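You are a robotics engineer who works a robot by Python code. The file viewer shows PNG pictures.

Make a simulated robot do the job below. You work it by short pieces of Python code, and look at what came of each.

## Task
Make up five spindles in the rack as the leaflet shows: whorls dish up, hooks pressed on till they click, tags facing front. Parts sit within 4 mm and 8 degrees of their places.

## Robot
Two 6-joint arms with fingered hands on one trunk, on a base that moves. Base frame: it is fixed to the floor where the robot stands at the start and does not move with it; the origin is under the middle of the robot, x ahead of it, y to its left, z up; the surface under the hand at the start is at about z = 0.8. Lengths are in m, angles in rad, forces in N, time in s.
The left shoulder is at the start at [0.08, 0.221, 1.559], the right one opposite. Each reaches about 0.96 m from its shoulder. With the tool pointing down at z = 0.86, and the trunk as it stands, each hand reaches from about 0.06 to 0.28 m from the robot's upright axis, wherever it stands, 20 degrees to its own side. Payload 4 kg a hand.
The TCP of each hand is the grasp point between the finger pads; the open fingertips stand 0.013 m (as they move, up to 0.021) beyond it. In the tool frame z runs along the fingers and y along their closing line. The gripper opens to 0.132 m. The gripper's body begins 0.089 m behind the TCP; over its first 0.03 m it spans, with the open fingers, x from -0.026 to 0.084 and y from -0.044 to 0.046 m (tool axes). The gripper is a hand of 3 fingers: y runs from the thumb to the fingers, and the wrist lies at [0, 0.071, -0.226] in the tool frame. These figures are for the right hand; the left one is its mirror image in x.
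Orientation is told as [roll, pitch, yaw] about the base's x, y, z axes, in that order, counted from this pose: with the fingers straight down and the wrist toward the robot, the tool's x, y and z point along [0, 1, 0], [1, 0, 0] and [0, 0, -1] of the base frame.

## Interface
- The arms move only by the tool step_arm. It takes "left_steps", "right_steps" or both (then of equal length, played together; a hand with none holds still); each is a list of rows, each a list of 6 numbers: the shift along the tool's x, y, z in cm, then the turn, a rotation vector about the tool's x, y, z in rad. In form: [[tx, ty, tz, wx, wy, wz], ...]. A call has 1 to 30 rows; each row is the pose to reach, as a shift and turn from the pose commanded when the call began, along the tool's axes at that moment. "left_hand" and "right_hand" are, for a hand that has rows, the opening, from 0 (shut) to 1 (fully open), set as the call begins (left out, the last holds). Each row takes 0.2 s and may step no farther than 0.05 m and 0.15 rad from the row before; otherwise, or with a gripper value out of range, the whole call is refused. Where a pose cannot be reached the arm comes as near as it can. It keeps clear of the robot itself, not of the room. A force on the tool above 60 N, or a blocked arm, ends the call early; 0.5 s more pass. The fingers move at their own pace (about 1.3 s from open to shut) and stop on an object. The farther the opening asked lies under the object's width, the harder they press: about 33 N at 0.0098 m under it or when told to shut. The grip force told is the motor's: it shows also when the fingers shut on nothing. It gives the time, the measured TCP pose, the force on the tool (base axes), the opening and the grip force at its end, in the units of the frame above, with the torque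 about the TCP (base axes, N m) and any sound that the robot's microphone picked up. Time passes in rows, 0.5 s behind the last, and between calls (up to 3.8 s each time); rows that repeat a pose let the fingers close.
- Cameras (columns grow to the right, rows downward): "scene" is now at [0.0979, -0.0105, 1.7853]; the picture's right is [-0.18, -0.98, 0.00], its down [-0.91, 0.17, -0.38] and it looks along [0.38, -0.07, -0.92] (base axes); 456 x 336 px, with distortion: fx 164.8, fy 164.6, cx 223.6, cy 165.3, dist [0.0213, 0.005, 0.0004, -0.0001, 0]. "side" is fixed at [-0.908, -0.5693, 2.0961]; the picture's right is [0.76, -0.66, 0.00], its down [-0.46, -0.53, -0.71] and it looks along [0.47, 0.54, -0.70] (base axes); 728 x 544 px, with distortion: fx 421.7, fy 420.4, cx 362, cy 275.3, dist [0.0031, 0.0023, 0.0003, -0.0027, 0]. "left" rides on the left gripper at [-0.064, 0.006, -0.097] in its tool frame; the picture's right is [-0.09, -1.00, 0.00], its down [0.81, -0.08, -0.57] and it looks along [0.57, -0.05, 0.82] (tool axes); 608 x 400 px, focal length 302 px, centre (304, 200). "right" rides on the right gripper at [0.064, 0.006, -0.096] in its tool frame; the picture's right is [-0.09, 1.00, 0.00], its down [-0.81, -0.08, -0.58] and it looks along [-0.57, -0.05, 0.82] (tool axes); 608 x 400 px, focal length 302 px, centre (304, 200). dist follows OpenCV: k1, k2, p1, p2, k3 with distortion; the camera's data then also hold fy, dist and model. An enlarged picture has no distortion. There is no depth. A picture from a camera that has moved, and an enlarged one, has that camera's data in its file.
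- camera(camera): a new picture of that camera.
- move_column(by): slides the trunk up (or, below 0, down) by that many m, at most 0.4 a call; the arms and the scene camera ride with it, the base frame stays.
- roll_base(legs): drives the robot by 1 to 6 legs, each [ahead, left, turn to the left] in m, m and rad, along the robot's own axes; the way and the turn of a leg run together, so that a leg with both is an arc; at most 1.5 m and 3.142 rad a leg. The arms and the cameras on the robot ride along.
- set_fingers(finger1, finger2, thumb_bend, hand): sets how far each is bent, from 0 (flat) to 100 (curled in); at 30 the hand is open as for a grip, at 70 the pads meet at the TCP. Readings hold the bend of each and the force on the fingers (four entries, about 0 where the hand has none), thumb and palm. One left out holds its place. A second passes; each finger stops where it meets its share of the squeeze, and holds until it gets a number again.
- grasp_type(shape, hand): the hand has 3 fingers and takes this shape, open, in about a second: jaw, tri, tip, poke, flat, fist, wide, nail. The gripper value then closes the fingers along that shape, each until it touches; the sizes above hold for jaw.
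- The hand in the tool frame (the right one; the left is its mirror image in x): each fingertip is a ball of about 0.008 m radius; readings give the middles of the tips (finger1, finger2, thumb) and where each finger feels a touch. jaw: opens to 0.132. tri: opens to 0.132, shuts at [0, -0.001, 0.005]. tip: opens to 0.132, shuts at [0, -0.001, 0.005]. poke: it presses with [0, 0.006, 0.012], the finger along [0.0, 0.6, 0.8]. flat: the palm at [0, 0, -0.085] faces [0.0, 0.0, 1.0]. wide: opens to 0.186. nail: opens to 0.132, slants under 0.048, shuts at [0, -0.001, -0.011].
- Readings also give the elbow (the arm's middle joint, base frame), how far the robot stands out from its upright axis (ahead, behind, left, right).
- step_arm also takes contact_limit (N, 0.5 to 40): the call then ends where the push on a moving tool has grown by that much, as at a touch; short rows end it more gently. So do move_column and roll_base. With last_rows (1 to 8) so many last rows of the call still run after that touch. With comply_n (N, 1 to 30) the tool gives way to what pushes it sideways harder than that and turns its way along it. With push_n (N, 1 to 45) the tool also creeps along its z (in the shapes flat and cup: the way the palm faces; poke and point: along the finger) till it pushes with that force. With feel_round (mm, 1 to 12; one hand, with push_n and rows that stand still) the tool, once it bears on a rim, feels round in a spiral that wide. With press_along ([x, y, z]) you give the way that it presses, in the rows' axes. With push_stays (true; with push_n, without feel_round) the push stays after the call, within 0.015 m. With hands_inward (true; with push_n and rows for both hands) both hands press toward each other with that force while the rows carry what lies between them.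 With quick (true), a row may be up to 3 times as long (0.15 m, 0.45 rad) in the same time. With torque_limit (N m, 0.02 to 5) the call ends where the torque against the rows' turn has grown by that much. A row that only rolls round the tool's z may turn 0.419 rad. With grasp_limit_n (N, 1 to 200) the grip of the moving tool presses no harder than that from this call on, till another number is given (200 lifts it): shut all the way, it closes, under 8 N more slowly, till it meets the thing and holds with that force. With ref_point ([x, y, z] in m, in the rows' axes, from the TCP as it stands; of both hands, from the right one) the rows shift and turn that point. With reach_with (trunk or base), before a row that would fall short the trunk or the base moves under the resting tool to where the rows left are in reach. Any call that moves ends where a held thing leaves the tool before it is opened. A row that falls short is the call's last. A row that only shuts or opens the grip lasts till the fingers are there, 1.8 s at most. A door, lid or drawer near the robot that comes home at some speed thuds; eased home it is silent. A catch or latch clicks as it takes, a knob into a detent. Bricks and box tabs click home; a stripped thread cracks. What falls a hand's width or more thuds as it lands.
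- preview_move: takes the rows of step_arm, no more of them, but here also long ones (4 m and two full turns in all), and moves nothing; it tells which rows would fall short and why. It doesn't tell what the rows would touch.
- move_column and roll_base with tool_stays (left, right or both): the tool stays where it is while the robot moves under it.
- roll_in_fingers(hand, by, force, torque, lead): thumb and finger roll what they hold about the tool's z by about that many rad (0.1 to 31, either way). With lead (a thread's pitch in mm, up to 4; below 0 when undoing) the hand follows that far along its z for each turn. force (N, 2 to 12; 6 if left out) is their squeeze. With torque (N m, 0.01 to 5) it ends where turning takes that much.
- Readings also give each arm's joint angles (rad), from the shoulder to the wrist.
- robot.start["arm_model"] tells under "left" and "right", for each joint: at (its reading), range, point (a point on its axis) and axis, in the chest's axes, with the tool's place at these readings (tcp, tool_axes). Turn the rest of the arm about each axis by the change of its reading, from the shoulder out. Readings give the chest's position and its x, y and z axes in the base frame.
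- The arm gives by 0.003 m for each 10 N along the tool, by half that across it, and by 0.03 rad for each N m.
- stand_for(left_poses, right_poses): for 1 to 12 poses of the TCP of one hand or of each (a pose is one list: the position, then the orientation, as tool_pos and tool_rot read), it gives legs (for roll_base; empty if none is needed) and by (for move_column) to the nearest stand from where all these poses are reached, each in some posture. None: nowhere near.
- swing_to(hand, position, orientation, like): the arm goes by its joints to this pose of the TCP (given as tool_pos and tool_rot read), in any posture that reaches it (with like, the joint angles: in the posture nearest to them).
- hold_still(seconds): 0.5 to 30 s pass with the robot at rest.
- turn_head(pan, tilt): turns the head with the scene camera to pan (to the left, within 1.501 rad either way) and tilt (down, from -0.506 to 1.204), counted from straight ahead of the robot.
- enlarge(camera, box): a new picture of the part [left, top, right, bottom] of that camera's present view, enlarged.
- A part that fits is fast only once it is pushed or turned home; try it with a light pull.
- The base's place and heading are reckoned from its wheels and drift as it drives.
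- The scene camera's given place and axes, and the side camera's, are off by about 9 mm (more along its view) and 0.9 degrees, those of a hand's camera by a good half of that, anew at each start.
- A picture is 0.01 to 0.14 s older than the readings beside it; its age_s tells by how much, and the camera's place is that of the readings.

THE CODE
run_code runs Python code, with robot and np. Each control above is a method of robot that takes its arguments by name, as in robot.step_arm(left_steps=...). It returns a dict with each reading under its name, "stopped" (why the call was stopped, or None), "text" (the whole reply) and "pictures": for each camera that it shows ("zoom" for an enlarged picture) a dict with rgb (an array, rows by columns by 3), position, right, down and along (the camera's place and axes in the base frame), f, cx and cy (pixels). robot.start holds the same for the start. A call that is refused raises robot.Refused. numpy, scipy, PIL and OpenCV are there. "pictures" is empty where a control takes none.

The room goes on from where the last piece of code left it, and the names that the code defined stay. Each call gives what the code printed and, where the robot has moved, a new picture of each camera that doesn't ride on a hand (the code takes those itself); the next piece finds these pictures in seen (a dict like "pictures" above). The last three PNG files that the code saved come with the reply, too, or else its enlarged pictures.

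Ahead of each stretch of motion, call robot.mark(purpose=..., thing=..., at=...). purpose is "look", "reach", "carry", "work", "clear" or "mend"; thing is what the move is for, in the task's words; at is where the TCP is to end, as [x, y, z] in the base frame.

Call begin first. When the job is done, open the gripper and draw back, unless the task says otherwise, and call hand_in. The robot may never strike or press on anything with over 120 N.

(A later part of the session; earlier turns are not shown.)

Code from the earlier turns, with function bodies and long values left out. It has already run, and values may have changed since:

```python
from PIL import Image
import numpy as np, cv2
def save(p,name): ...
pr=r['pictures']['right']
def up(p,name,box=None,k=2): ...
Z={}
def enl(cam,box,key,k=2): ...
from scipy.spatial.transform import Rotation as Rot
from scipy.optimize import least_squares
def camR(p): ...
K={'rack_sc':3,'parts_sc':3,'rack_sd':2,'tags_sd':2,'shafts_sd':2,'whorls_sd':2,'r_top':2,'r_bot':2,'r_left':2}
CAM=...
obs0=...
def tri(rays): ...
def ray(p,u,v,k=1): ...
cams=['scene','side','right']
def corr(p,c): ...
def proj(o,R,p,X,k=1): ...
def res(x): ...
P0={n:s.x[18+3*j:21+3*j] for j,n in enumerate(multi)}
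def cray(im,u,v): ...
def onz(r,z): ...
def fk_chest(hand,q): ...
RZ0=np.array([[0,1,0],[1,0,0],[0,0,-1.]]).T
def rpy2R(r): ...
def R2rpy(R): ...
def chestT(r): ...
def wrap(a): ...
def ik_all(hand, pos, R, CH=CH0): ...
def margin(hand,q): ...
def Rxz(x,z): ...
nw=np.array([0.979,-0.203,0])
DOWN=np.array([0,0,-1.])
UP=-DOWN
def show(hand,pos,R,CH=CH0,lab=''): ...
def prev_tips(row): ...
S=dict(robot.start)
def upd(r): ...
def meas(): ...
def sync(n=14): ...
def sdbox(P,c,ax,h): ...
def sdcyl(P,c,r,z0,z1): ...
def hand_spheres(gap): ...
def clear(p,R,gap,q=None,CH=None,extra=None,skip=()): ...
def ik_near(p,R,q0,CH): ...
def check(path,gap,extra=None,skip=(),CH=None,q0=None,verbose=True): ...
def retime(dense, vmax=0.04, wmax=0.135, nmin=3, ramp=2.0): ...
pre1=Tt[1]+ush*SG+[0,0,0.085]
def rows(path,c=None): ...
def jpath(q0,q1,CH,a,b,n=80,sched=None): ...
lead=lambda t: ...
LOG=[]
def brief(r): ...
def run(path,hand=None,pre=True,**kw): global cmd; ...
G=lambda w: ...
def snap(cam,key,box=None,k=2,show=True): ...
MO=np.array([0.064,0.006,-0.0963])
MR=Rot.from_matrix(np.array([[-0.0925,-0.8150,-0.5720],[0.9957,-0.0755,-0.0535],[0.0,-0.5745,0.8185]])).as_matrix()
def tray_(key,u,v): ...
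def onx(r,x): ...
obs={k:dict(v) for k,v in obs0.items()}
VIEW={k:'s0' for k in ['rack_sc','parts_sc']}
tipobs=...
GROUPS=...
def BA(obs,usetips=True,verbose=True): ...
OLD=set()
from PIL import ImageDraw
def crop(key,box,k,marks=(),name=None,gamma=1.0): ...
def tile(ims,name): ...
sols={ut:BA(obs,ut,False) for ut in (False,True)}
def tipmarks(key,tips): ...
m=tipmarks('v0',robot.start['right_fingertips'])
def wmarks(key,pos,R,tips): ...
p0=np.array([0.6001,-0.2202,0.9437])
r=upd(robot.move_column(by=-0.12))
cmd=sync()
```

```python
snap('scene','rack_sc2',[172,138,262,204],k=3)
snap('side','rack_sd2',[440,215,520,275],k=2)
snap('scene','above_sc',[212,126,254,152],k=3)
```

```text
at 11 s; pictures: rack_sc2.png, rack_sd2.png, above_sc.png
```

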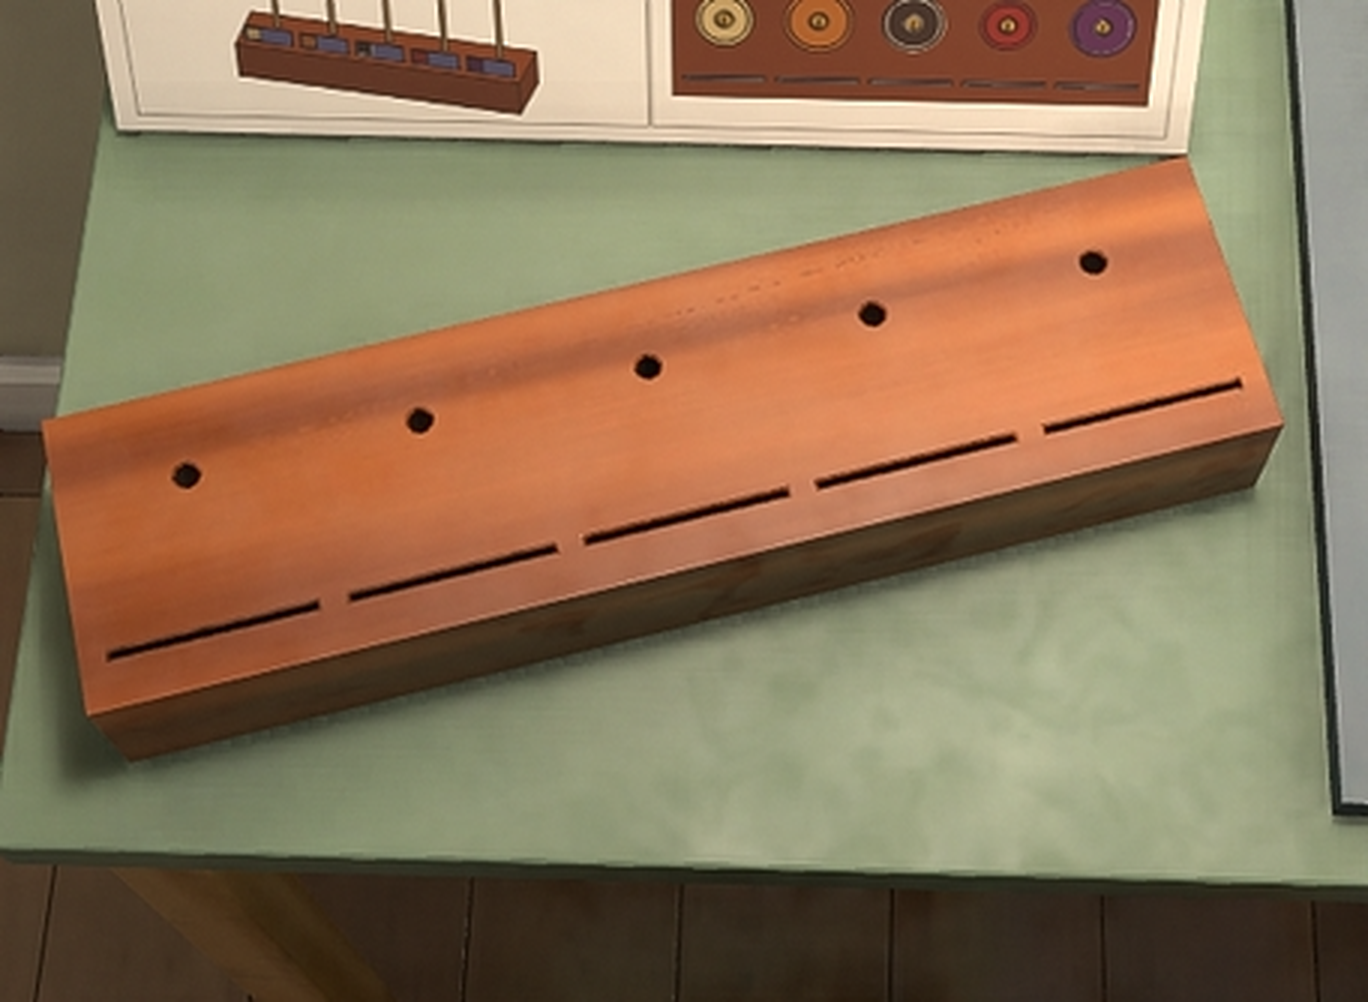

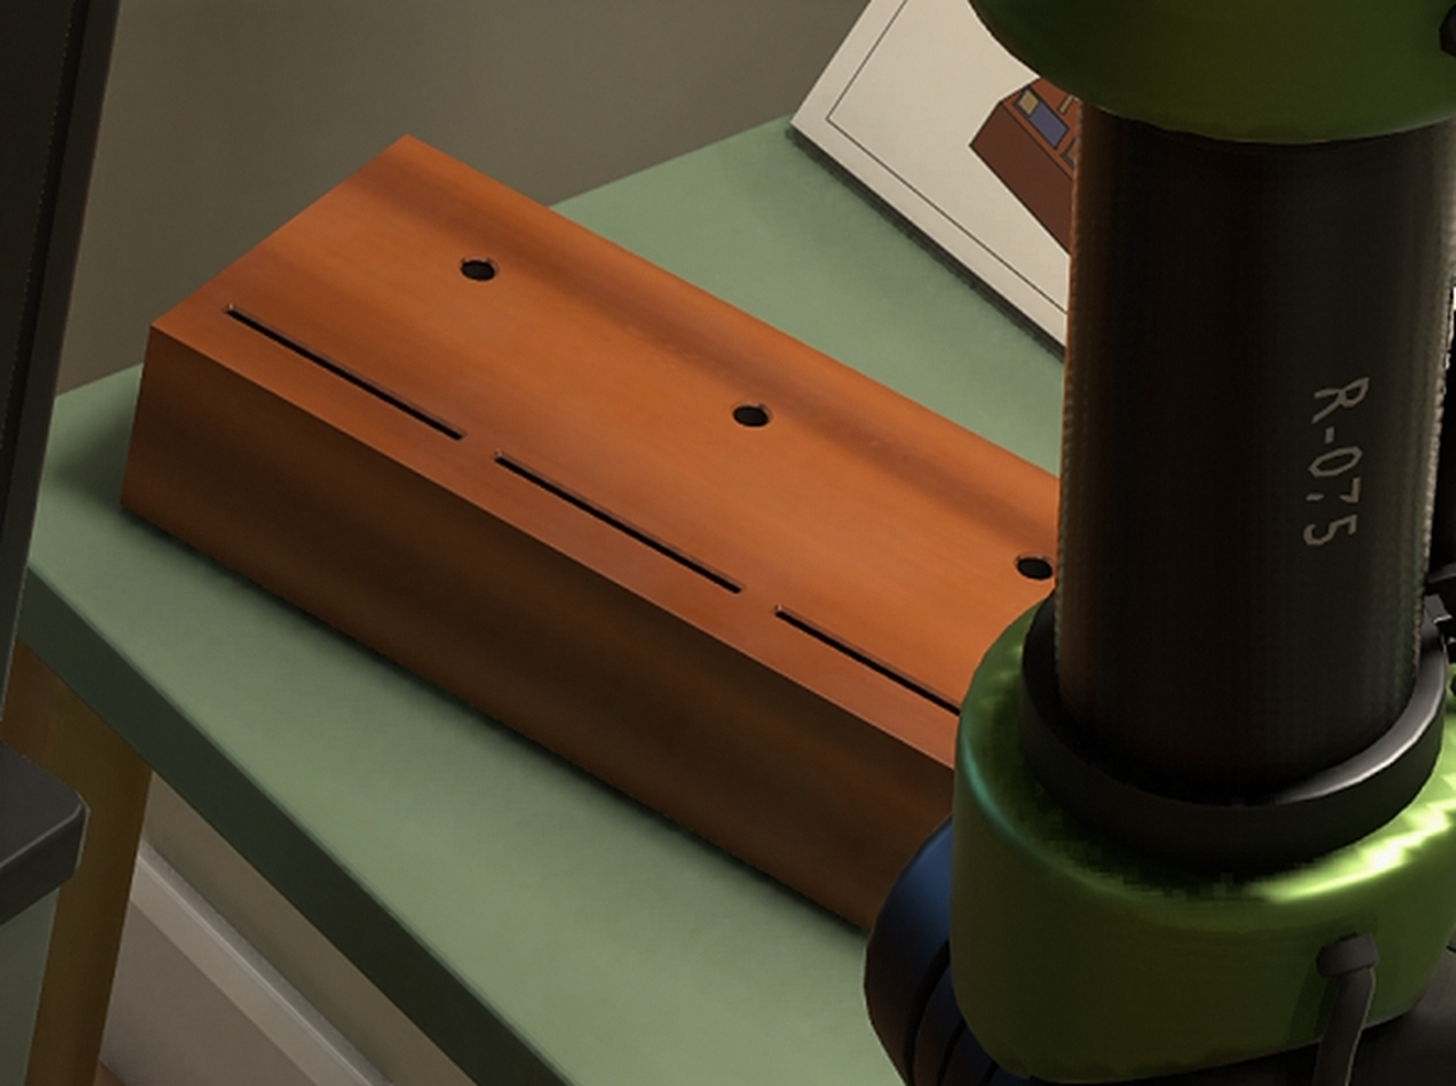

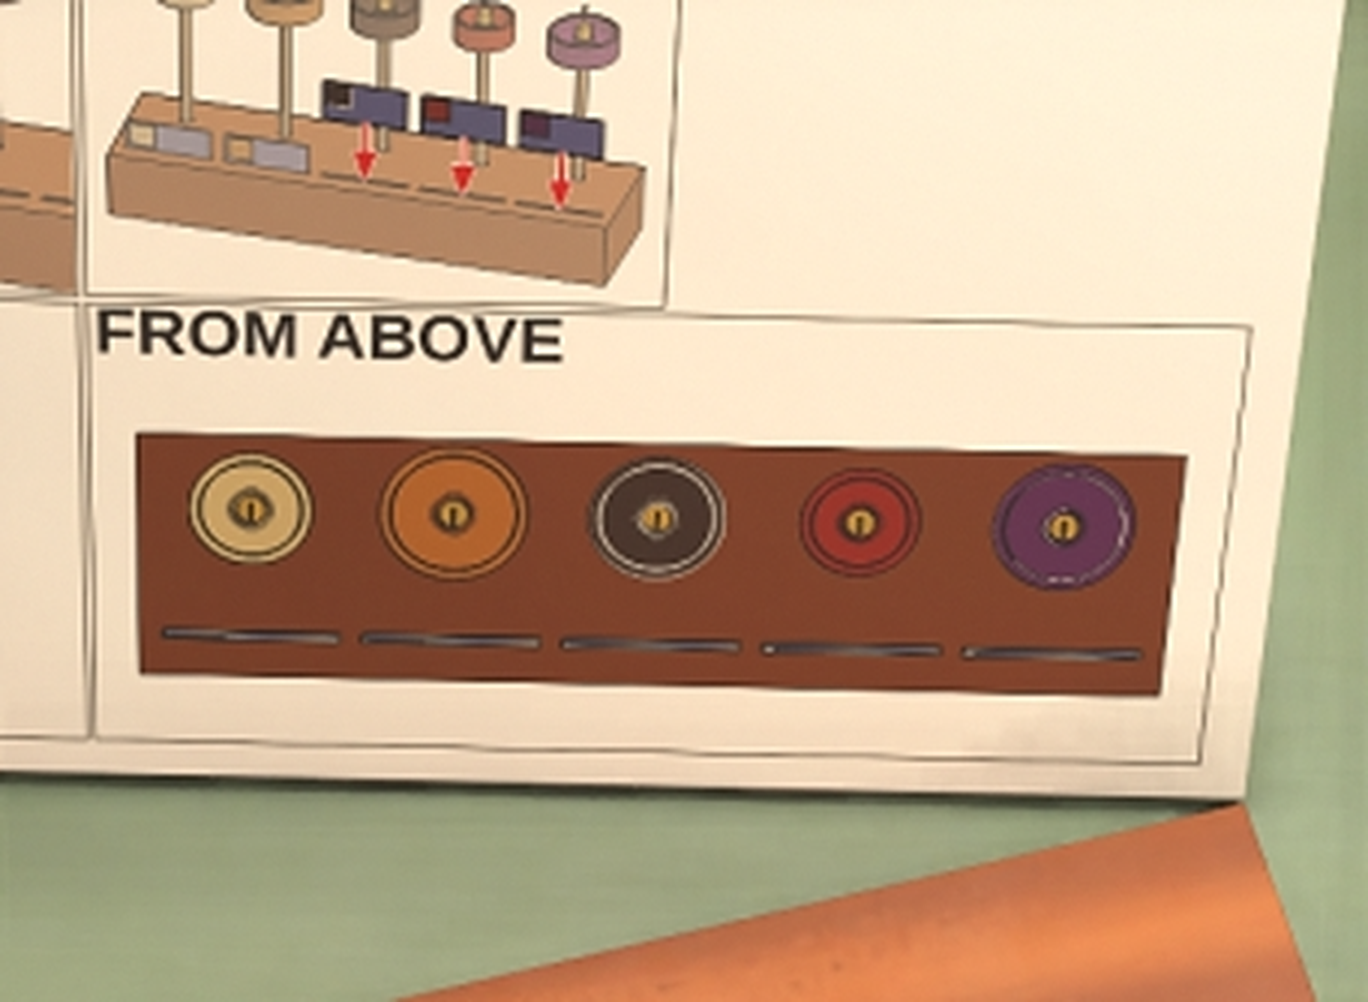

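```python
obs['rack_sc2']=dict(H1=(186,475),H2=(419,420),H3=(648,367),H4=(873,314),H5=(1093,262),cBL=(42,421),cBR=(1186,157),cFR=(1284,424),cFL=(88,716),bFR=(1255,486),
  S1a=(107,657),S1b=(320,605),S2a=(349,598),S2b=(557,548),S3a=(584,541),S3b=(789,492),S4a=(816,485),S4b=(1017,437),S5a=(1043,430),S5b=(1241,383))
obs['rack_sd2']=dict(H1=(479,269),H2=(751,415),H3=(1034,567),cBL=(407,134),cFL=(151,325),S1a=(227,309),S1b=(463,437),S2a=(496,456),S2b=(742,590),S3a=(777,609))
obs['v2b']=dict(T1=(492,149),T2=(325,161),T3=(162,173),cBR=(666,499),H5=(851,574),H4=(904,727))
obs['v2']=dict(gWalB=(1167,243),gPurA=(1218,113)); del obs['v2']['gPurA']
VIEW.update(rack_sc2='s2',rack_sd2='side',v2b='h2',v2='h2')
OLD={'s0','s1','h0','h1','side'}
tipobs=[('v1z',(803,72),LOG[0][0]['right_fingertips'][0]),('v1z',(806,283),LOG[0][0]['right_fingertips'][1]),('v1z',(478,208),LOG[0][0]['right_fingertips'][2])]
for ut in (False,True):
    x,P,PO=BA(obs,ut); print(MR@x[12:15]); print({n:P[n] for n in ['T1','E1','T5','H1','H5','Wpur','trayBL']})
# shaft 1's line in the close view
def pray(key,u,v,x=None):
    p=Z[key];k=K[key]; o,R=corr(p,(XS if x is None else x)[6*cams.index(CAM[key]):][:6]); d=R@np.array([(u/k-p['cx'])/p['f'],(v/k-p['cy'])/p['f'],1]); return o,d/np.linalg.norm(d)
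XS=x
for uv in [(820,70),(838,300),(855,560),(874,780)]: 
    X=onz(pray('v2a',*uv),P['T1'][2]); print(X,(X-P['T1'])@nw)
```

```text
cost 58.04518387556584
[[ 0.0017  0.0038 -0.005   0.007  -0.0027  0.0006]
 [-0.0016  0.0084  0.0015 -0.0028 -0.0079  0.0016]
 [-0.0023  0.0045  0.0013 -0.0044 -0.0058  0.0067]]
['h0', 'h1', 'h2', 's0', 's1', 's2']
[[ 0.     -0.0003  0.001   0.0055 -0.0012  0.0002]
 [ 0.0001  0.     -0.0002  0.0008 -0.0003 -0.0004]
 [-0.      0.0001  0.0002  0.0002 -0.0002 -0.0006]
 [-0.0001 -0.      0.0001  0.0004 -0.0003 -0.0006]
 [ 0.      0.     -0.      0.0001 -0.0005  0.0001]
 [ 0.     -0.     -0.     -0.0004  0.0005  0.0005]]
drift [ 0.0002  0.0015 -0.001 ]
[('tip', 'v1z', array([13.5, 11.3])), ('tip', 'v1z', array([13.4, 14.4])), ('tip', 'v1z', array([-13.3,  25.5]))]
sd hand [0.0011 0.002  0.0027 0.0018 0.0027 0.0027]
[-0.0042 -0.0027 -0.0015]
{'T1': array([ 0.5144, -0.1836,  0.8345]), 'E1': array([ 0.4737, -0.3765,  0.8346]), 'T5': array([ 0.6476, -0.2118,  0.8346]), 'H1': array([0.4411, 0.2756, 0.8628]), 'H5': array([ 0.4645, -0.0528,  0.8627]), 'Wpur': array([ 0.4656, -0.4413,  0.8335]), 'trayBL': array([ 0.6779, -0.1874,  0.8168])}
cost 60.99820075233989
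[[ 0.0023  0.0029 -0.0086  0.0075 -0.0029  0.0003]
 [-0.0014  0.0067 -0.0012 -0.0025 -0.0079  0.0011]
 [-0.0021  0.0066 -0.0022 -0.0044 -0.0058  0.0062]]
['h0', 'h1', 'h2', 's0', 's1', 's2']
[[-0.0004 -0.0009  0.0009  0.0055 -0.0014  0.    ]
 [ 0.0002  0.0001 -0.0002  0.0008 -0.0004 -0.0004]
 [-0.      0.0001  0.0002  0.0002 -0.0002 -0.0006]
 [-0.0001 -0.      0.0001  0.0004 -0.0003 -0.0006]
 [ 0.      0.     -0.      0.0001 -0.0005  0.0002]
 [ 0.     -0.0001 -0.     -0.0004  0.0005  0.0005]]
drift [ 0.0002  0.0015 -0.001 ]
[('tip', 'v1z', array([ 5.5, -3.2])), ('tip', 'v1z', array([ 6.2, -4.4])), ('tip', 'v1z', array([-10.6,   7.4]))]
sd hand [0.0005 0.0006 0.0016 0.0018 0.0026 0.0026]
[-0.0039 -0.0025 -0.0056]
{'T1': array([ 0.5141, -0.184 ,  0.8386]), 'E1': array([ 0.4735, -0.3767,  0.8388]), 'T5': array([ 0.6473, -0.212 ,  0.8387]), 'H1': array([0.4406, 0.2751, 0.8669]), 'H5': array([ 0.4642, -0.0532,  0.8668]), 'Wpur': array([ 0.4654, -0.4416,  0.8377]), 'trayBL': array([ 0.6776, -0.1877,  0.821 ])}
[ 0.4821 -0.3341  0.8386] -0.0008626319764400759
[ 0.4881 -0.3065  0.8386] -0.0005960405033247134
[ 0.4971 -0.2675  0.8386] 0.000320309770387985
[ 0.506  -0.225   0.8386] 0.0004741124988529286
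at 11 s; pictures: none, as the robot has not moved
```

```python
xa,Pa,_=BA(obs,False,False); xb,Pb,_=BA(obs,True,False); XS=0.4*xa+0.6*xb; P={n:0.4*Pa[n]+0.6*Pb[n] for n in Pa}
from scipy.ndimage import map_coordinates
def cpose(key): return corr(Z[key],XS[6*cams.index(CAM[key]):][:6])
def pj(key,X): return proj(*cpose(key),Z[key],np.array(X))
def sample(img,pts): return map_coordinates(img,[pts[:,1]-0.5,pts[:,0]-0.5],order=1,mode='nearest')
def woodness(key):
    a=np.asarray(Z[key]['rgb']).astype(float); return (a[...,0]-a[...,2])/(a.sum(-1)+30)
def rod_line(key,A,B,rad,n=30,feat=None):
    # image centre points of a rod between 3D points A, B
    W=woodness(key) if feat is None else feat; out=[]; o,R=cpose(key); Hh,Ww=W.shape
    for t in np.linspace(0,1,n):
        X=A*(1-t)+B*t; c=pj(key,X); dd=pj(key,X+(B-A)*0.01)-c; dd/=np.linalg.norm(dd); nn=np.array([-dd[1],dd[0]]); rp=rad*Z[key]['f']/(R.T@(X-o))[2]
        if not(0<c[0]<Ww and 0<c[1]<Hh): continue
        s=np.arange(-2.2*rp,2.2*rp,0.25); v=sample(W,c+s[:,None]*nn); g=np.gradient(np.convolve(v,np.ones(5)/5,'same')); g[:4]=0;g[-4:]=0
        i0=np.argmax(g); i1=np.argmin(g); w=s[i1]-s[i0]
        if 1.6*rp<w<2.5*rp: out.append((*(c+nn*(s[i0]+s[i1])/2),w/2/rp*rad))
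    return np.array(out)
ush=sum(P['E%d'%i]-P['T%d'%i] for i in range(1,6)); ush[2]=0; ush/=np.linalg.norm(ush); nw=np.array([-ush[1],ush[0],0]); print(ush,nw)
ZS=P['T1'][2]
for i in (1,2,3):
    T_=P['T%d'%i]; c=rod_line('v2a',T_+ush*0.045,T_+ush*0.135,0.004)
    Xs=np.array([onz(pray('v2a',u*2,v*2),ZS) for u,v,_ in c]); print(i,len(c),np.median(c[:,2]),np.polyfit((Xs-T_)@ush-0.11,(Xs-T_)@nw,1))
Rg=Rxz(ush,DOWN)
def line(a,b,n=20):
    w=Rot.from_matrix(a[1].T@b[1]).as_rotvec(); return [(a[0]*(1-t)+b[0]*t,a[1]@Rot.from_rotvec(w*t).as_matrix()) for t in np.linspace(0,1,n)]
SG=0.108
g1=P['T1']+ush*SG+UP*0.0045; print(g1,meas()[0]-cmd[0])
```

```text
[-0.2061 -0.9785  0.    ] [ 0.9785 -0.2061  0.    ]
1 27 0.004002077256930455 [ 0.0007 -0.0002]
2 18 0.0040850427826810195 [-0.0017 -0.0006]
3 26 0.004327097344327123 [-0.0154 -0.0011]
[ 0.4919 -0.2895  0.8414] [-0.002  -0.0007 -0.0009]
at 11 s; pictures: none, as the robot has not moved
```

```python
g1c=g1+np.array([0.001,0.0003,0.0004])
path=retime(line(cmd,(g1c,Rg)),vmax=0.018)
robot.mark(purpose='reach',thing='first shaft',at=list(map(float,g1c)))
r=run(path)
snap('right','g1',k=2)
def shaft_in_tool(key,guess=np.array([0,0,0.0045]),x0=-0.085,x1=0.05,verbose=True):
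    # shaft along tool x: fit y and z (by width) in the tool frame
    c=XS[12:18]; o=MO+MR@c[:3]; R=MR@Rot.from_rotvec(c[3:]).as_matrix(); oc,Rc=cpose(key)
    Rw=Rc@R.T; pw=oc-Rw@o
    cc=rod_line(key,pw+Rw@(guess+[x0,0,0]),pw+Rw@(guess+[x1,0,0]),0.004,n=60)
    p=Z[key]; D=np.array([R@np.array([(u-p['cx'])/p['f'],(v-p['cy'])/p['f'],1]) for u,v,_ in cc])
    X=o+D*((guess[2]-o[2])/D[:,2])[:,None]
    keep=np.ones(len(X),bool)
    for it in range(3):
        f=np.polyfit(X[keep,0],X[keep,1],1); e=X[:,1]-np.polyval(f,X[:,0]); keep=np.abs(e)<max(0.00015,2*np.median(np.abs(e)))
    if verbose: print('n',keep.sum(),'y(x) slope %.4f y0 %.2f mm'%(f[0],f[1]*1000),'radius %.3f'%(np.median(cc[keep,2])*1000))
    return f,X[keep],cc[keep]
f,X,cc=shaft_in_tool('g1')
print(S['right_fingertips'])
```

```text
t=13.2 stopped: None pos [ 0.4931 -0.2886  0.842 ] d(mm) [0.2 0.6 0.2] dR [-0.002  0.002  0.001] F [0.0, 0.0, 0.5] T [0.02, -0.01, -0.04] gap 0.0182 grip 0.0
    ["right joints allow a turn about the tool's z of: [0.175, -1.745]"]
n 38 y(x) slope 0.0023 y0 -0.40 mm radius 3.886
[[0.0118, 0.0168, 0.0052], [-0.0123, 0.017, 0.0055], [0.0, -0.0178, 0.0038]]
at 13 s; pictures: scene, side, g1.png
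```

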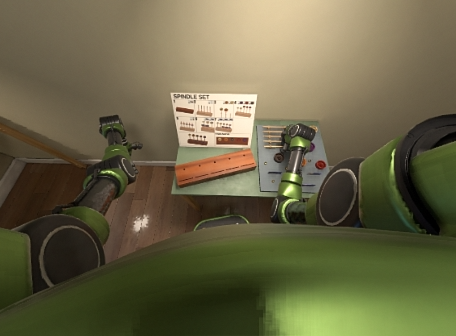

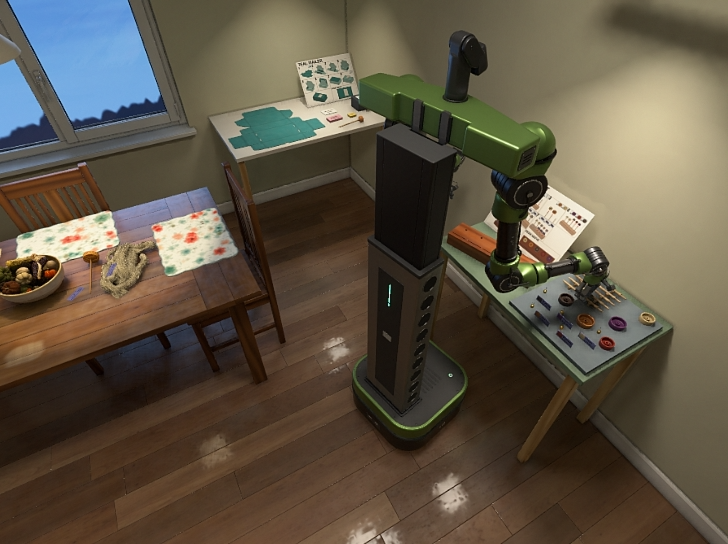

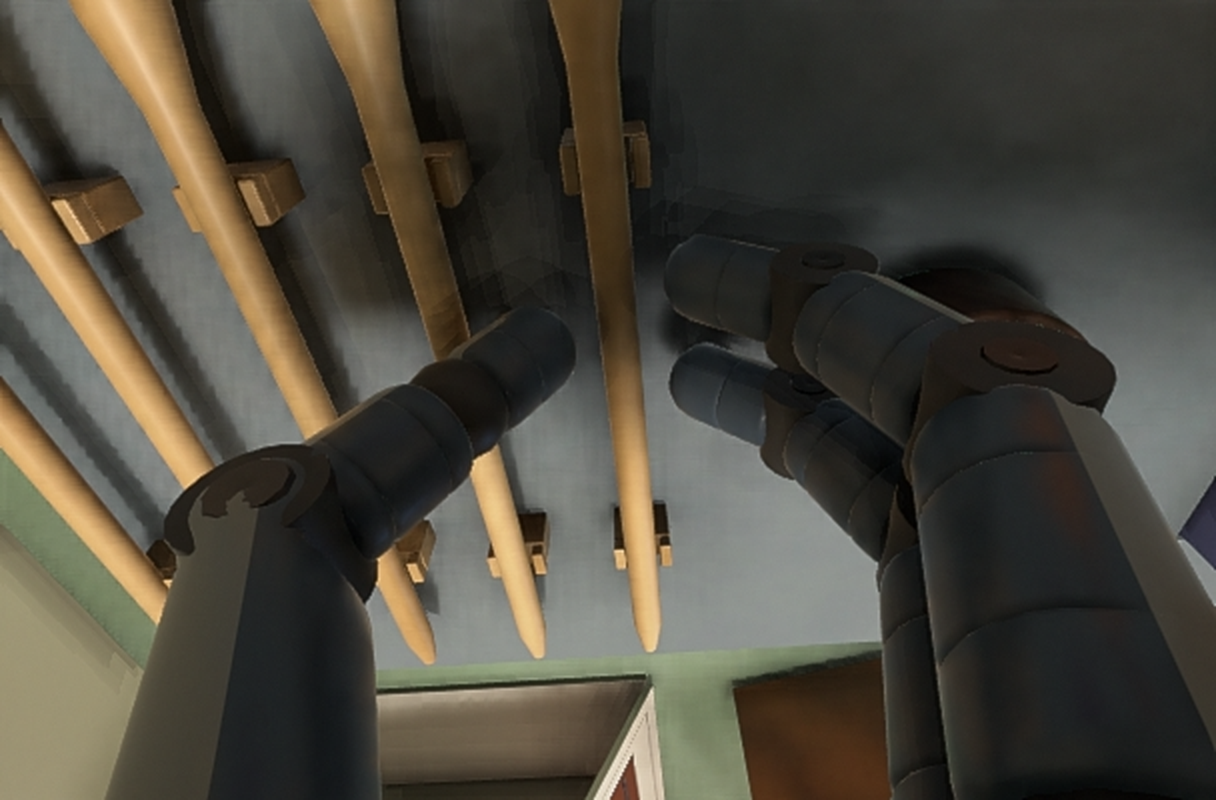

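```python
for i in (1,2,3):
    f,X,cc=shaft_in_tool('g1',np.array([0,-0.0341*(i-1),0.0045]),x0=0.0,x1=0.05); print(i,np.polyval(f,0.025))
snap('right','g1b',[180,270,400,400],k=2)
```

```text
n 47 y(x) slope -0.0001 y0 -0.49 mm radius 3.963
1 -0.000489083258920844
n 22 y(x) slope 0.0086 y0 -34.05 mm radius 4.549
2 -0.03384030336395021
n 35 y(x) slope 0.0052 y0 -67.25 mm radius 4.642
3 -0.06711922203857773
at 13 s; pictures: g1b.png
```

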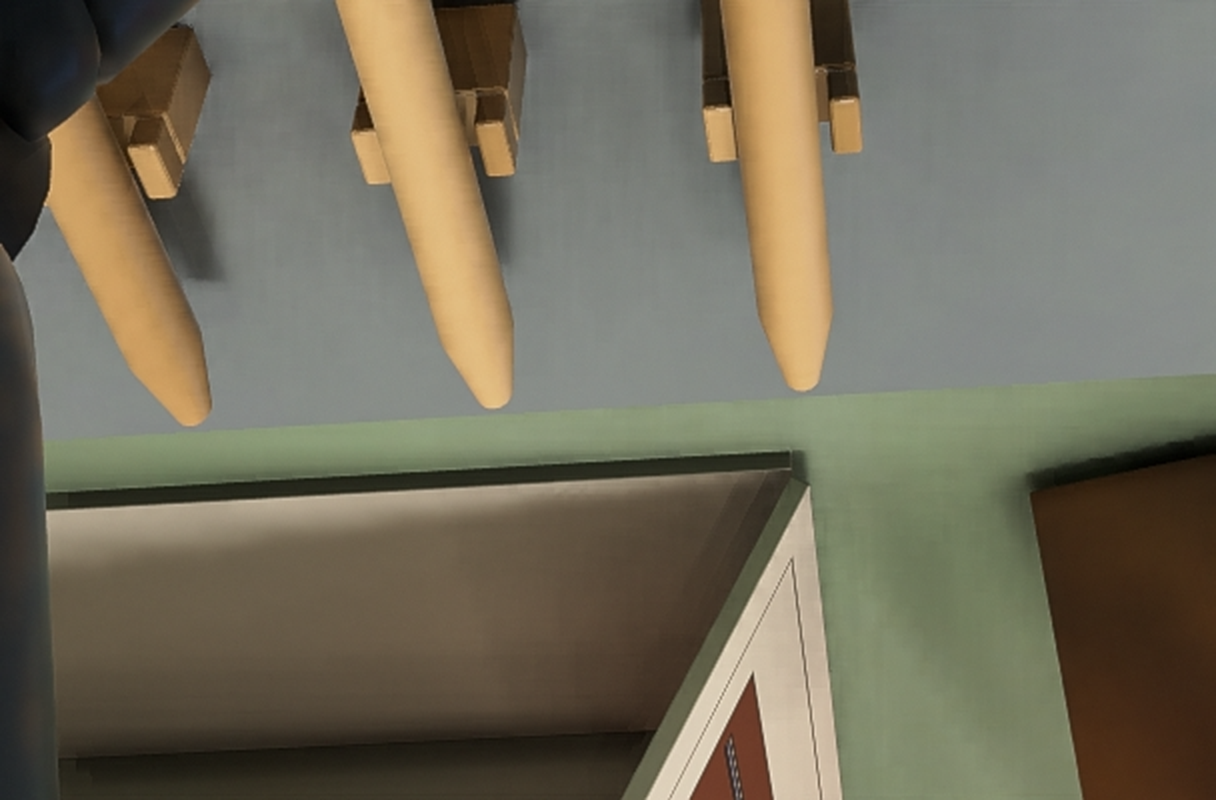

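```python
g=(cmd[0]+DOWN*0.002,Rg)
r=run([g]*4,hand=0.0,grasp_limit_n=15)
print(S['right_fingertips'],S['right_finger forces'],S['right_bend'])
snap('right','g1c',k=2); f,X,cc=shaft_in_tool('g1c')
```

```text
t=14.6 stopped: None pos [ 0.4921 -0.2893  0.8402] d(mm) [-0.8 -0.1  0.4] dR [-0.002  0.002  0.001] F [-0.8, 0.3, -0.1] T [0.0, 0.03, -0.01] gap 0.0058 grip 14.5
    ["right joints allow a turn about the tool's z of: [0.175, -1.745]"]
[[0.0119, 0.0091, 0.0049], [-0.0119, 0.0093, 0.0044], [-0.0003, -0.0102, 0.0038]] [6.9, 7.2, 0.0, 0.0, 12.8, 0.1] [69.0, 69.0, 68.0]
n 31 y(x) slope 0.0021 y0 -0.58 mm radius 4.101
at 15 s; pictures: scene, side, g1c.png
```

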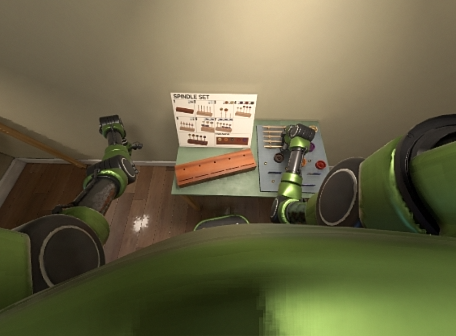

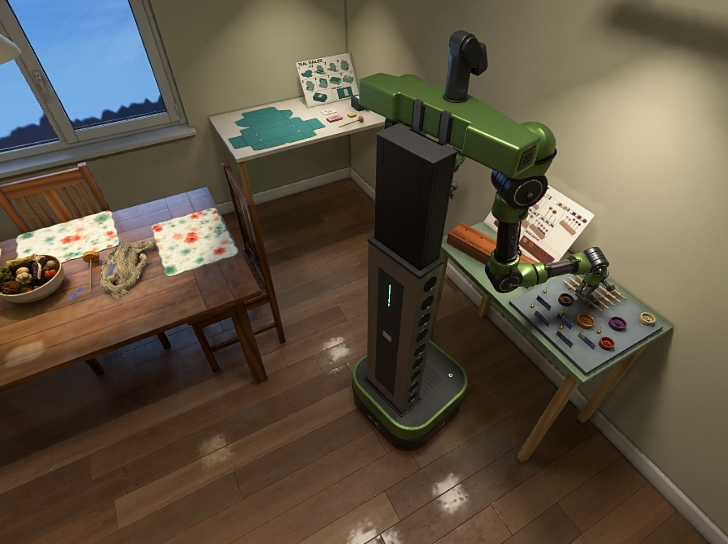

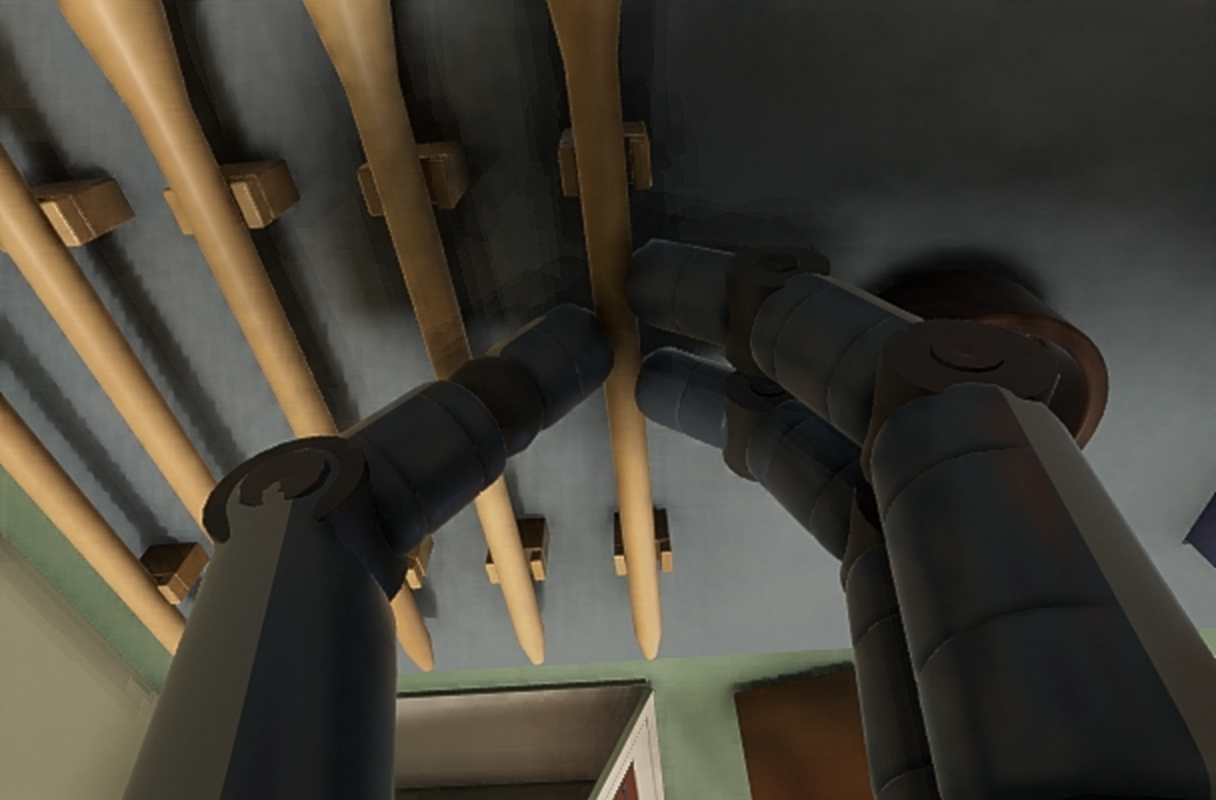

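```python
snap('right','g1d',[255,110,385,225],k=2,show=False)
a=np.asarray(Z['g1d']['rgb']).astype(float)/255; Image.fromarray((a**0.55*255).astype(np.uint8)).resize((1216,800),Image.LANCZOS).save('a.png')
snap('side','g1s',[560,255,630,308],k=2)
```

```text
at 15 s; pictures: a.png, g1s.png
```

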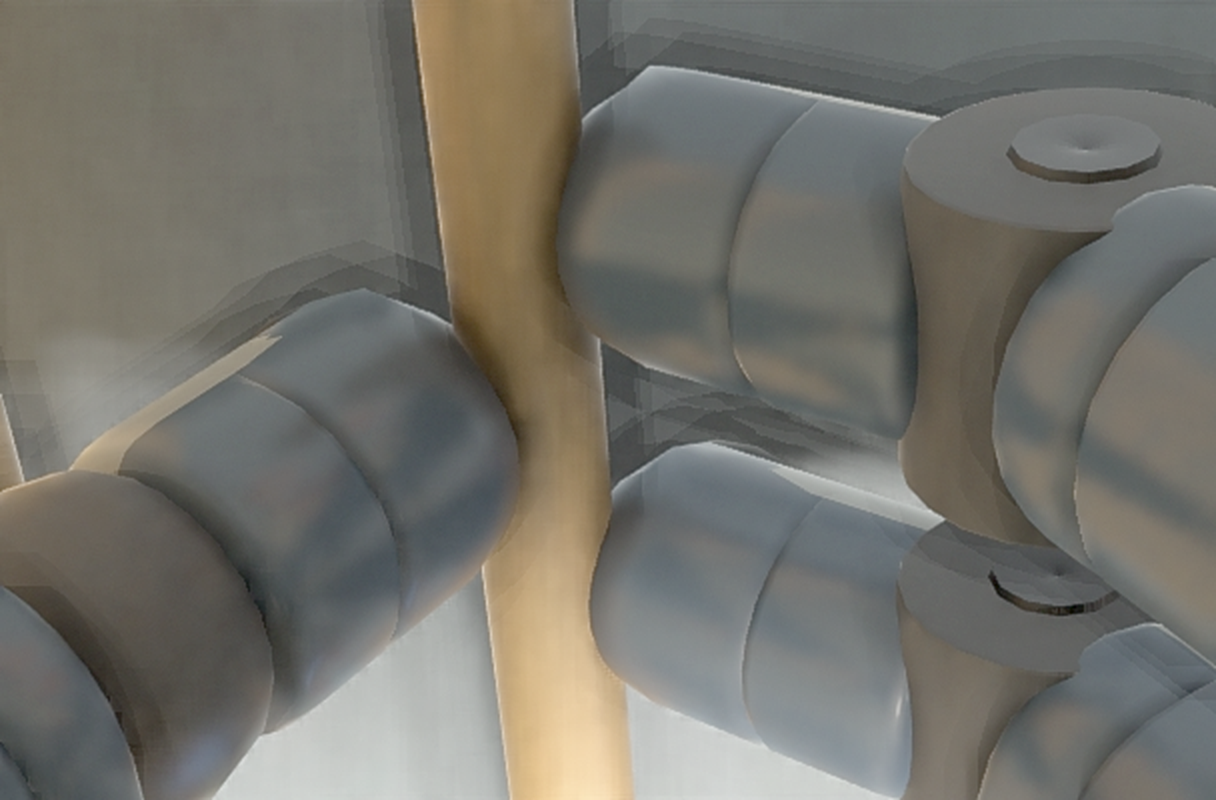

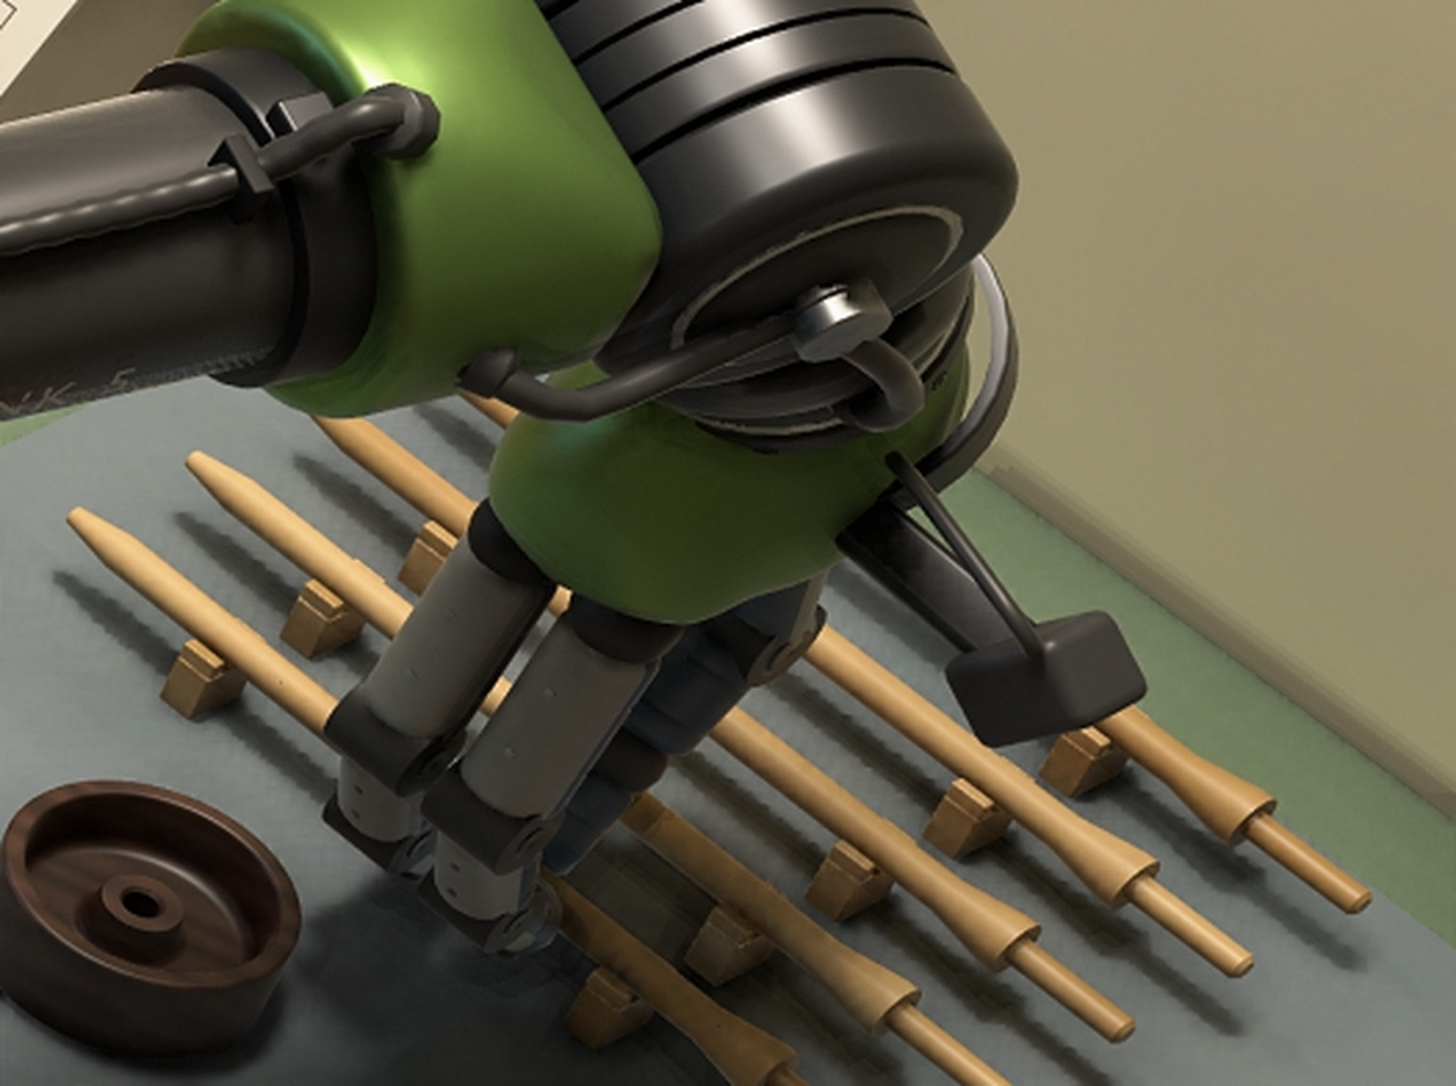

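```python
for n in P:
    if n[0] in 'TE': P[n][2]=0.8350
H={i:P['H%d'%i].copy() for i in range(1,6)}; ZR=H[1][2]; print(H)
ur=(H[1]-H[5]); ur[2]=0; ur/=np.linalg.norm(ur); nr=np.array([ur[1],-ur[0],0])
def hand_spheres(gap):
    y=gap/2+0.008; L=[]; j2=y+0.015*(1-gap/0.18); j1=0.044+0.2*gap
    for x,s in ((0.012,1),(-0.012,1),(0,-1)):
        pts=[np.array([x,s*y,0.005]),np.array([x,s*j2,-0.011]),np.array([x,s*j1,-0.042]),np.array([x,s*0.033,-0.09])]; rs=[0.008,0.010,0.012,0.012]
        for k in range(3):
            for t in (0,.5): L.append((*(pts[k]*(1-t)+pts[k+1]*t),rs[k]*(1-t)+rs[k+1]*t))
    L+=[(0,0.018,-0.112,0.028),(0,-0.017,-0.112,0.028),(0.066,0.006,-0.102,0.022),(0.04,0.006,-0.11,0.015),(0,-0.03,-0.13,0.03),(0,0,-0.14,0.035),(0,0.026,-0.172,0.038),(0,0.071,-0.226,0.068)]
    return np.array(L)
def bez(ctrl,t):
    c=[np.array(x,float) for x in ctrl]
    while len(c)>1: c=[a*(1-t)+b*t for a,b in zip(c[:-1],c[1:])]
    return c[0]
def sstep(t,a,b): x=np.clip((t-a)/(b-a),0,1); return x*x*(3-2*x)*0.5+x*0.5
def curve(a,b,ctrl,rot=(0.1,0.9),w=None,n=120):
    w=Rot.from_matrix(a[1].T@b[1]).as_rotvec() if w is None else w
    return [(bez([a[0]]+list(ctrl)+[b[0]],t),a[1]@Rot.from_rotvec(w*sstep(t,*rot)).as_matrix()) for t in np.linspace(0,1,n)]
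TIP=np.array([-0.108,-0.0005,0.0045])
shaft_sph=np.array([(x,0,0.0045,0.005) for x in np.linspace(-0.104,0.088,14)])
def ins_pose(i,a,h,tip=None):
    R=Rxz(UP,[np.cos(a),np.sin(a),0]); return (H[i]+UP*h-R@(TIP if tip is None else tip),R)
for a in (0.55,0.7):
    b=ins_pose(1,a,0.015); A=cmd
    d=curve(A,b,[A[0]+UP*0.13,np.array([0.44,-0.22,1.06]),np.array([0.42,0.1,1.05]),b[0]+UP*0.05],rot=(0.07,0.92))
    path=retime(d,wmax=0.14,ramp=1.5); qq=check(path[3:],0.008,shaft_sph); print(np.array(qq)[::3][:,[0,1,3,4,5,6]])
```

```text
{1: array([0.4408, 0.2753, 0.8653]), 2: array([0.4467, 0.1933, 0.8653]), 3: array([0.4523, 0.1113, 0.8653]), 4: array([0.4585, 0.029 , 0.8653]), 5: array([ 0.4643, -0.0531,  0.8651])}
rows 20 margin 0.19 maxdq 0.39 qend [-0.71 -0.27  0.    1.72  1.78 -0.55 -0.24] {'table': 0.079, 'wall': 0.185, 'rack': 0.017, 'leaf': 0.104, 'trayparts': 0.082}
[[ 0.472  -0.0933  2.0433  0.2879 -1.141   2.6757]
 [ 0.357  -0.3341  2.298   0.4433 -0.9428  2.3812]
 [ 0.1263 -0.5517  2.3794  0.6341 -0.6242  1.9932]
 [-0.2276 -0.6455  2.3247  0.9055 -0.3103  1.4786]
 [-0.534  -0.5926  2.187   1.546  -0.2011  0.5636]
 [-0.671  -0.4525  1.9999  1.7581 -0.3522  0.0576]
 [-0.7055 -0.2865  1.7588  1.7313 -0.5509 -0.1873]]
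rows 20 margin 0.20 maxdq 0.39 qend [-0.59 -0.25  0.    1.7   1.69 -0.82 -0.17] {'table': 0.079, 'wall': 0.186, 'rack': 0.017, 'leaf': 0.106, 'trayparts': 0.084}
[[ 0.4819 -0.1003  2.0501  0.3187 -1.1365  2.6516]
 [ 0.3959 -0.3416  2.2943  0.5445 -0.9476  2.3015]
 [ 0.214  -0.5549  2.3651  0.8679 -0.6887  1.7876]
 [-0.0835 -0.6472  2.3061  1.3035 -0.4947  1.1065]
 [-0.3683 -0.5935  2.1694  1.6695 -0.4808  0.4603]
 [-0.519  -0.4427  1.9834  1.713  -0.6383  0.1129]
 [-0.5774 -0.2607  1.7388  1.6562 -0.825  -0.125 ]]
at 15 s; pictures: none, as the robot has not moved
```

```python
def lows(path,pts): return np.array([min((p+R@np.array(x))[2] for x in pts) for p,R in path])
AY={1:0.7,2:0.6,3:0.45,4:0.3,5:0.15}
b=ins_pose(1,AY[1],0.015); A=cmd
d=curve(A,b,[A[0]+UP*0.07,A[0]+UP*0.14,np.array([0.48,-0.2,1.04]),np.array([0.46,0.1,1.05]),b[0]+UP*0.04],rot=(0.08,0.92))
path=retime(d,wmax=0.135,ramp=2); qq=check(path[3:],0.008,shaft_sph)
print(np.round(lows(path,[TIP,(0.089,0,0.0045)]),3)); print([np.round(p-A[0],4) for p,R in path[:3]])
robot.mark(purpose='carry',thing='first shaft',at=list(map(float,b[0]+DOWN*0.055)))
r=run(path)
snap('right','i1',k=2); f,X,cc=shaft_in_tool('i1',x0=-0.085,x1=0.04)
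```

```text
rows 21 margin 0.34 maxdq 0.29 qend [-0.59 -0.25  0.    1.7   1.69 -0.82 -0.17] {'table': 0.079, 'wall': 0.171, 'rack': 0.017, 'leaf': 0.096, 'trayparts': 0.06}
[0.844 0.868 0.893 0.909 0.921 0.929 0.936 0.94  0.943 0.945 0.945 0.945 0.943 0.941 0.939 0.936 0.932 0.928 0.924 0.918 0.911 0.901 0.889 0.88 ]
[array([-0.    ,  0.    ,  0.0091]), array([-0.0001,  0.0009,  0.0332]), array([-0.0007,  0.0058,  0.0612])]
right hand would fall short: row 11, 12, 13, 14, 15, 16, 17, 18, 19, 20, 21, 22, 23, 24 (row 11: the arm would meet the robot's body; short by 0.03 m and 0.14 rad; another posture of the arm reaches the last pose; with reach_with the robot looks for a place from which the rows are in reach)
right fingertips at the last pose, as now bent (base frame): [[0.447, 0.269, 1.0], [0.447, 0.269, 0.976], [0.434, 0.282, 0.988]]
Traceback (most recent call last):
  File "code32", line 9, in <module>
    r=run(path)
  File "code18", line 16, in run
    if 'every row is in reach' not in t: print(t); raise RuntimeError('preview')
                                                   ^^^^^^^^^^^^^^^^^^^^^^^^^^^^^
RuntimeError: preview
at 15 s; pictures: scene, side
```

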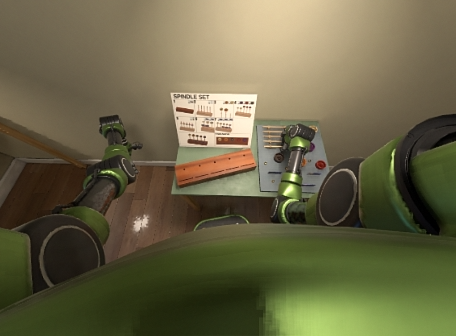

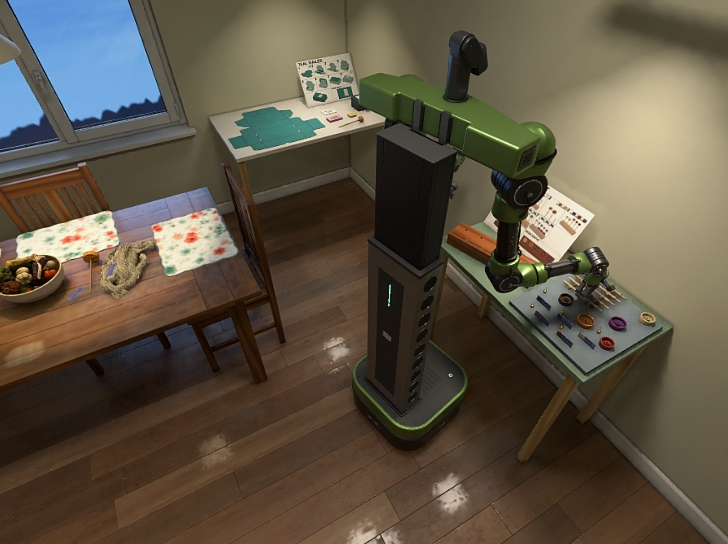

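```python
CH=chestT(S)
def elbow(q,CH=None):
    CH=chestT(S) if CH is None else CH; pts=fk_chest('right',q)[1]; return CH[:3,:3]@pts[3]+CH[:3,3],CH[:3,:3]@pts[5]+CH[:3,3]
for k in (8,9,10,11,12,16,23): print(k+1,qq[k-3][[0,1,3]],*elbow(qq[k-3]))
qa=ik_near(A[0]+UP*0.06,A[1],np.array(S['right_joint angles']),CH)
for a in (0.7,0.9,1.1):
    b=ins_pose(1,a,0.015); qb=[q for q in ik_all('right',*b,CH) if q[5]<0][0]; print(a,qb,*elbow(qb))
    d=jpath(qa,qb,CH,(A[0]+UP*0.06,A[1]),b); path=retime(d,wmax=0.135); check(path,0.008,shaft_sph)
    print(np.array([p for p,R in path[::3]]).T); print(robot.preview_move(right_steps=rows(path))['text'].split('\n')[0])
```

```text
9 [ 0.4811 -0.3549  2.1978] [-0.0059 -0.0382  1.0753] [ 0.2951 -0.1955  1.1308]
10 [ 0.4548 -0.4075  2.2148] [-0.0241 -0.0321  1.0808] [ 0.2825 -0.1822  1.1242]
11 [ 0.4175 -0.4546  2.222 ] [-0.0413 -0.0291  1.0865] [ 0.2721 -0.1682  1.1162]
12 [ 0.3671 -0.4947  2.2202] [-0.0569 -0.0302  1.092 ] [ 0.2639 -0.1536  1.1074]
13 [ 0.3017 -0.5259  2.2102] [-0.0703 -0.0359  1.0967] [ 0.2582 -0.1382  1.0979]
17 [-0.0915 -0.5369  2.1007] [-0.0804 -0.0966  1.0984] [ 0.2599 -0.0654  1.0583]
24 [-0.5873 -0.249   1.6978] [ 0.0318 -0.1129  1.0673] [0.3107 0.0726 0.9883]
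0.7 [-0.5873 -0.249   0.      1.6978  1.6853 -0.8181 -0.1662] [ 0.0318 -0.1129  1.0673] [0.3107 0.0726 0.9883]
rows 24 margin 0.20 maxdq 0.19 qend [-0.59 -0.25  0.    1.7   1.69 -0.82 -0.17] {'table': 0.024, 'wall': 0.109, 'rack': -0.017, 'leaf': -0.008, 'trayparts': 0.02}
[[ 0.495   0.5179  0.5425  0.5615  0.5688  0.5577  0.5225  0.4601]
 [-0.2848 -0.2321 -0.1645 -0.0868  0.0007  0.0935  0.1829  0.2562]
 [ 0.8988  0.8886  0.881   0.8798  0.8877  0.9067  0.9374  0.9767]]
every row is in reach
0.9 [-0.4499 -0.1801  0.      1.6376  1.6212 -1.1515 -0.123 ] [ 0.0513 -0.0951  1.0644] [0.3535 0.0508 0.9883]
rows 26 margin 0.20 maxdq 0.16 qend [-0.45 -0.18  0.    1.64  1.62 -1.15 -0.12] {'table': 0.014, 'wall': 0.115, 'rack': -0.034, 'leaf': -0.008, 'trayparts': 0.013}
[[ 0.4944  0.5111  0.5304  0.5472  0.5568  0.5538  0.5334  0.4933  0.4434]
 [-0.285  -0.2367 -0.1763 -0.1077 -0.03    0.0545  0.1398  0.2166  0.2679]
 [ 0.8987  0.8865  0.8759  0.8703  0.8722  0.8841  0.9081  0.9446  0.9845]]
every row is in reach
1.1 [-0.3574 -0.0808  0.      1.5415  1.585  -1.4419 -0.1101] [ 0.0852 -0.0795  1.0633] [0.3999 0.0379 0.9883]
rows 27 margin 0.20 maxdq 0.16 qend [-0.36 -0.08  0.    1.54  1.58 -1.44 -0.11] {'table': 0.008, 'wall': 0.117, 'rack': -0.034, 'leaf': -0.006, 'trayparts': 0.006}
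[[ 0.494   0.5072  0.5238  0.5397  0.5502  0.5501  0.5349  0.5025  0.4548]
 [-0.2851 -0.2387 -0.1818 -0.1172 -0.0433  0.0382  0.1218  0.1987  0.2586]
 [ 0.8985  0.8847  0.872   0.8639  0.8628  0.8715  0.8927  0.9273  0.9737]]
every row is in reach
at 15 s; pictures: scene, side
```

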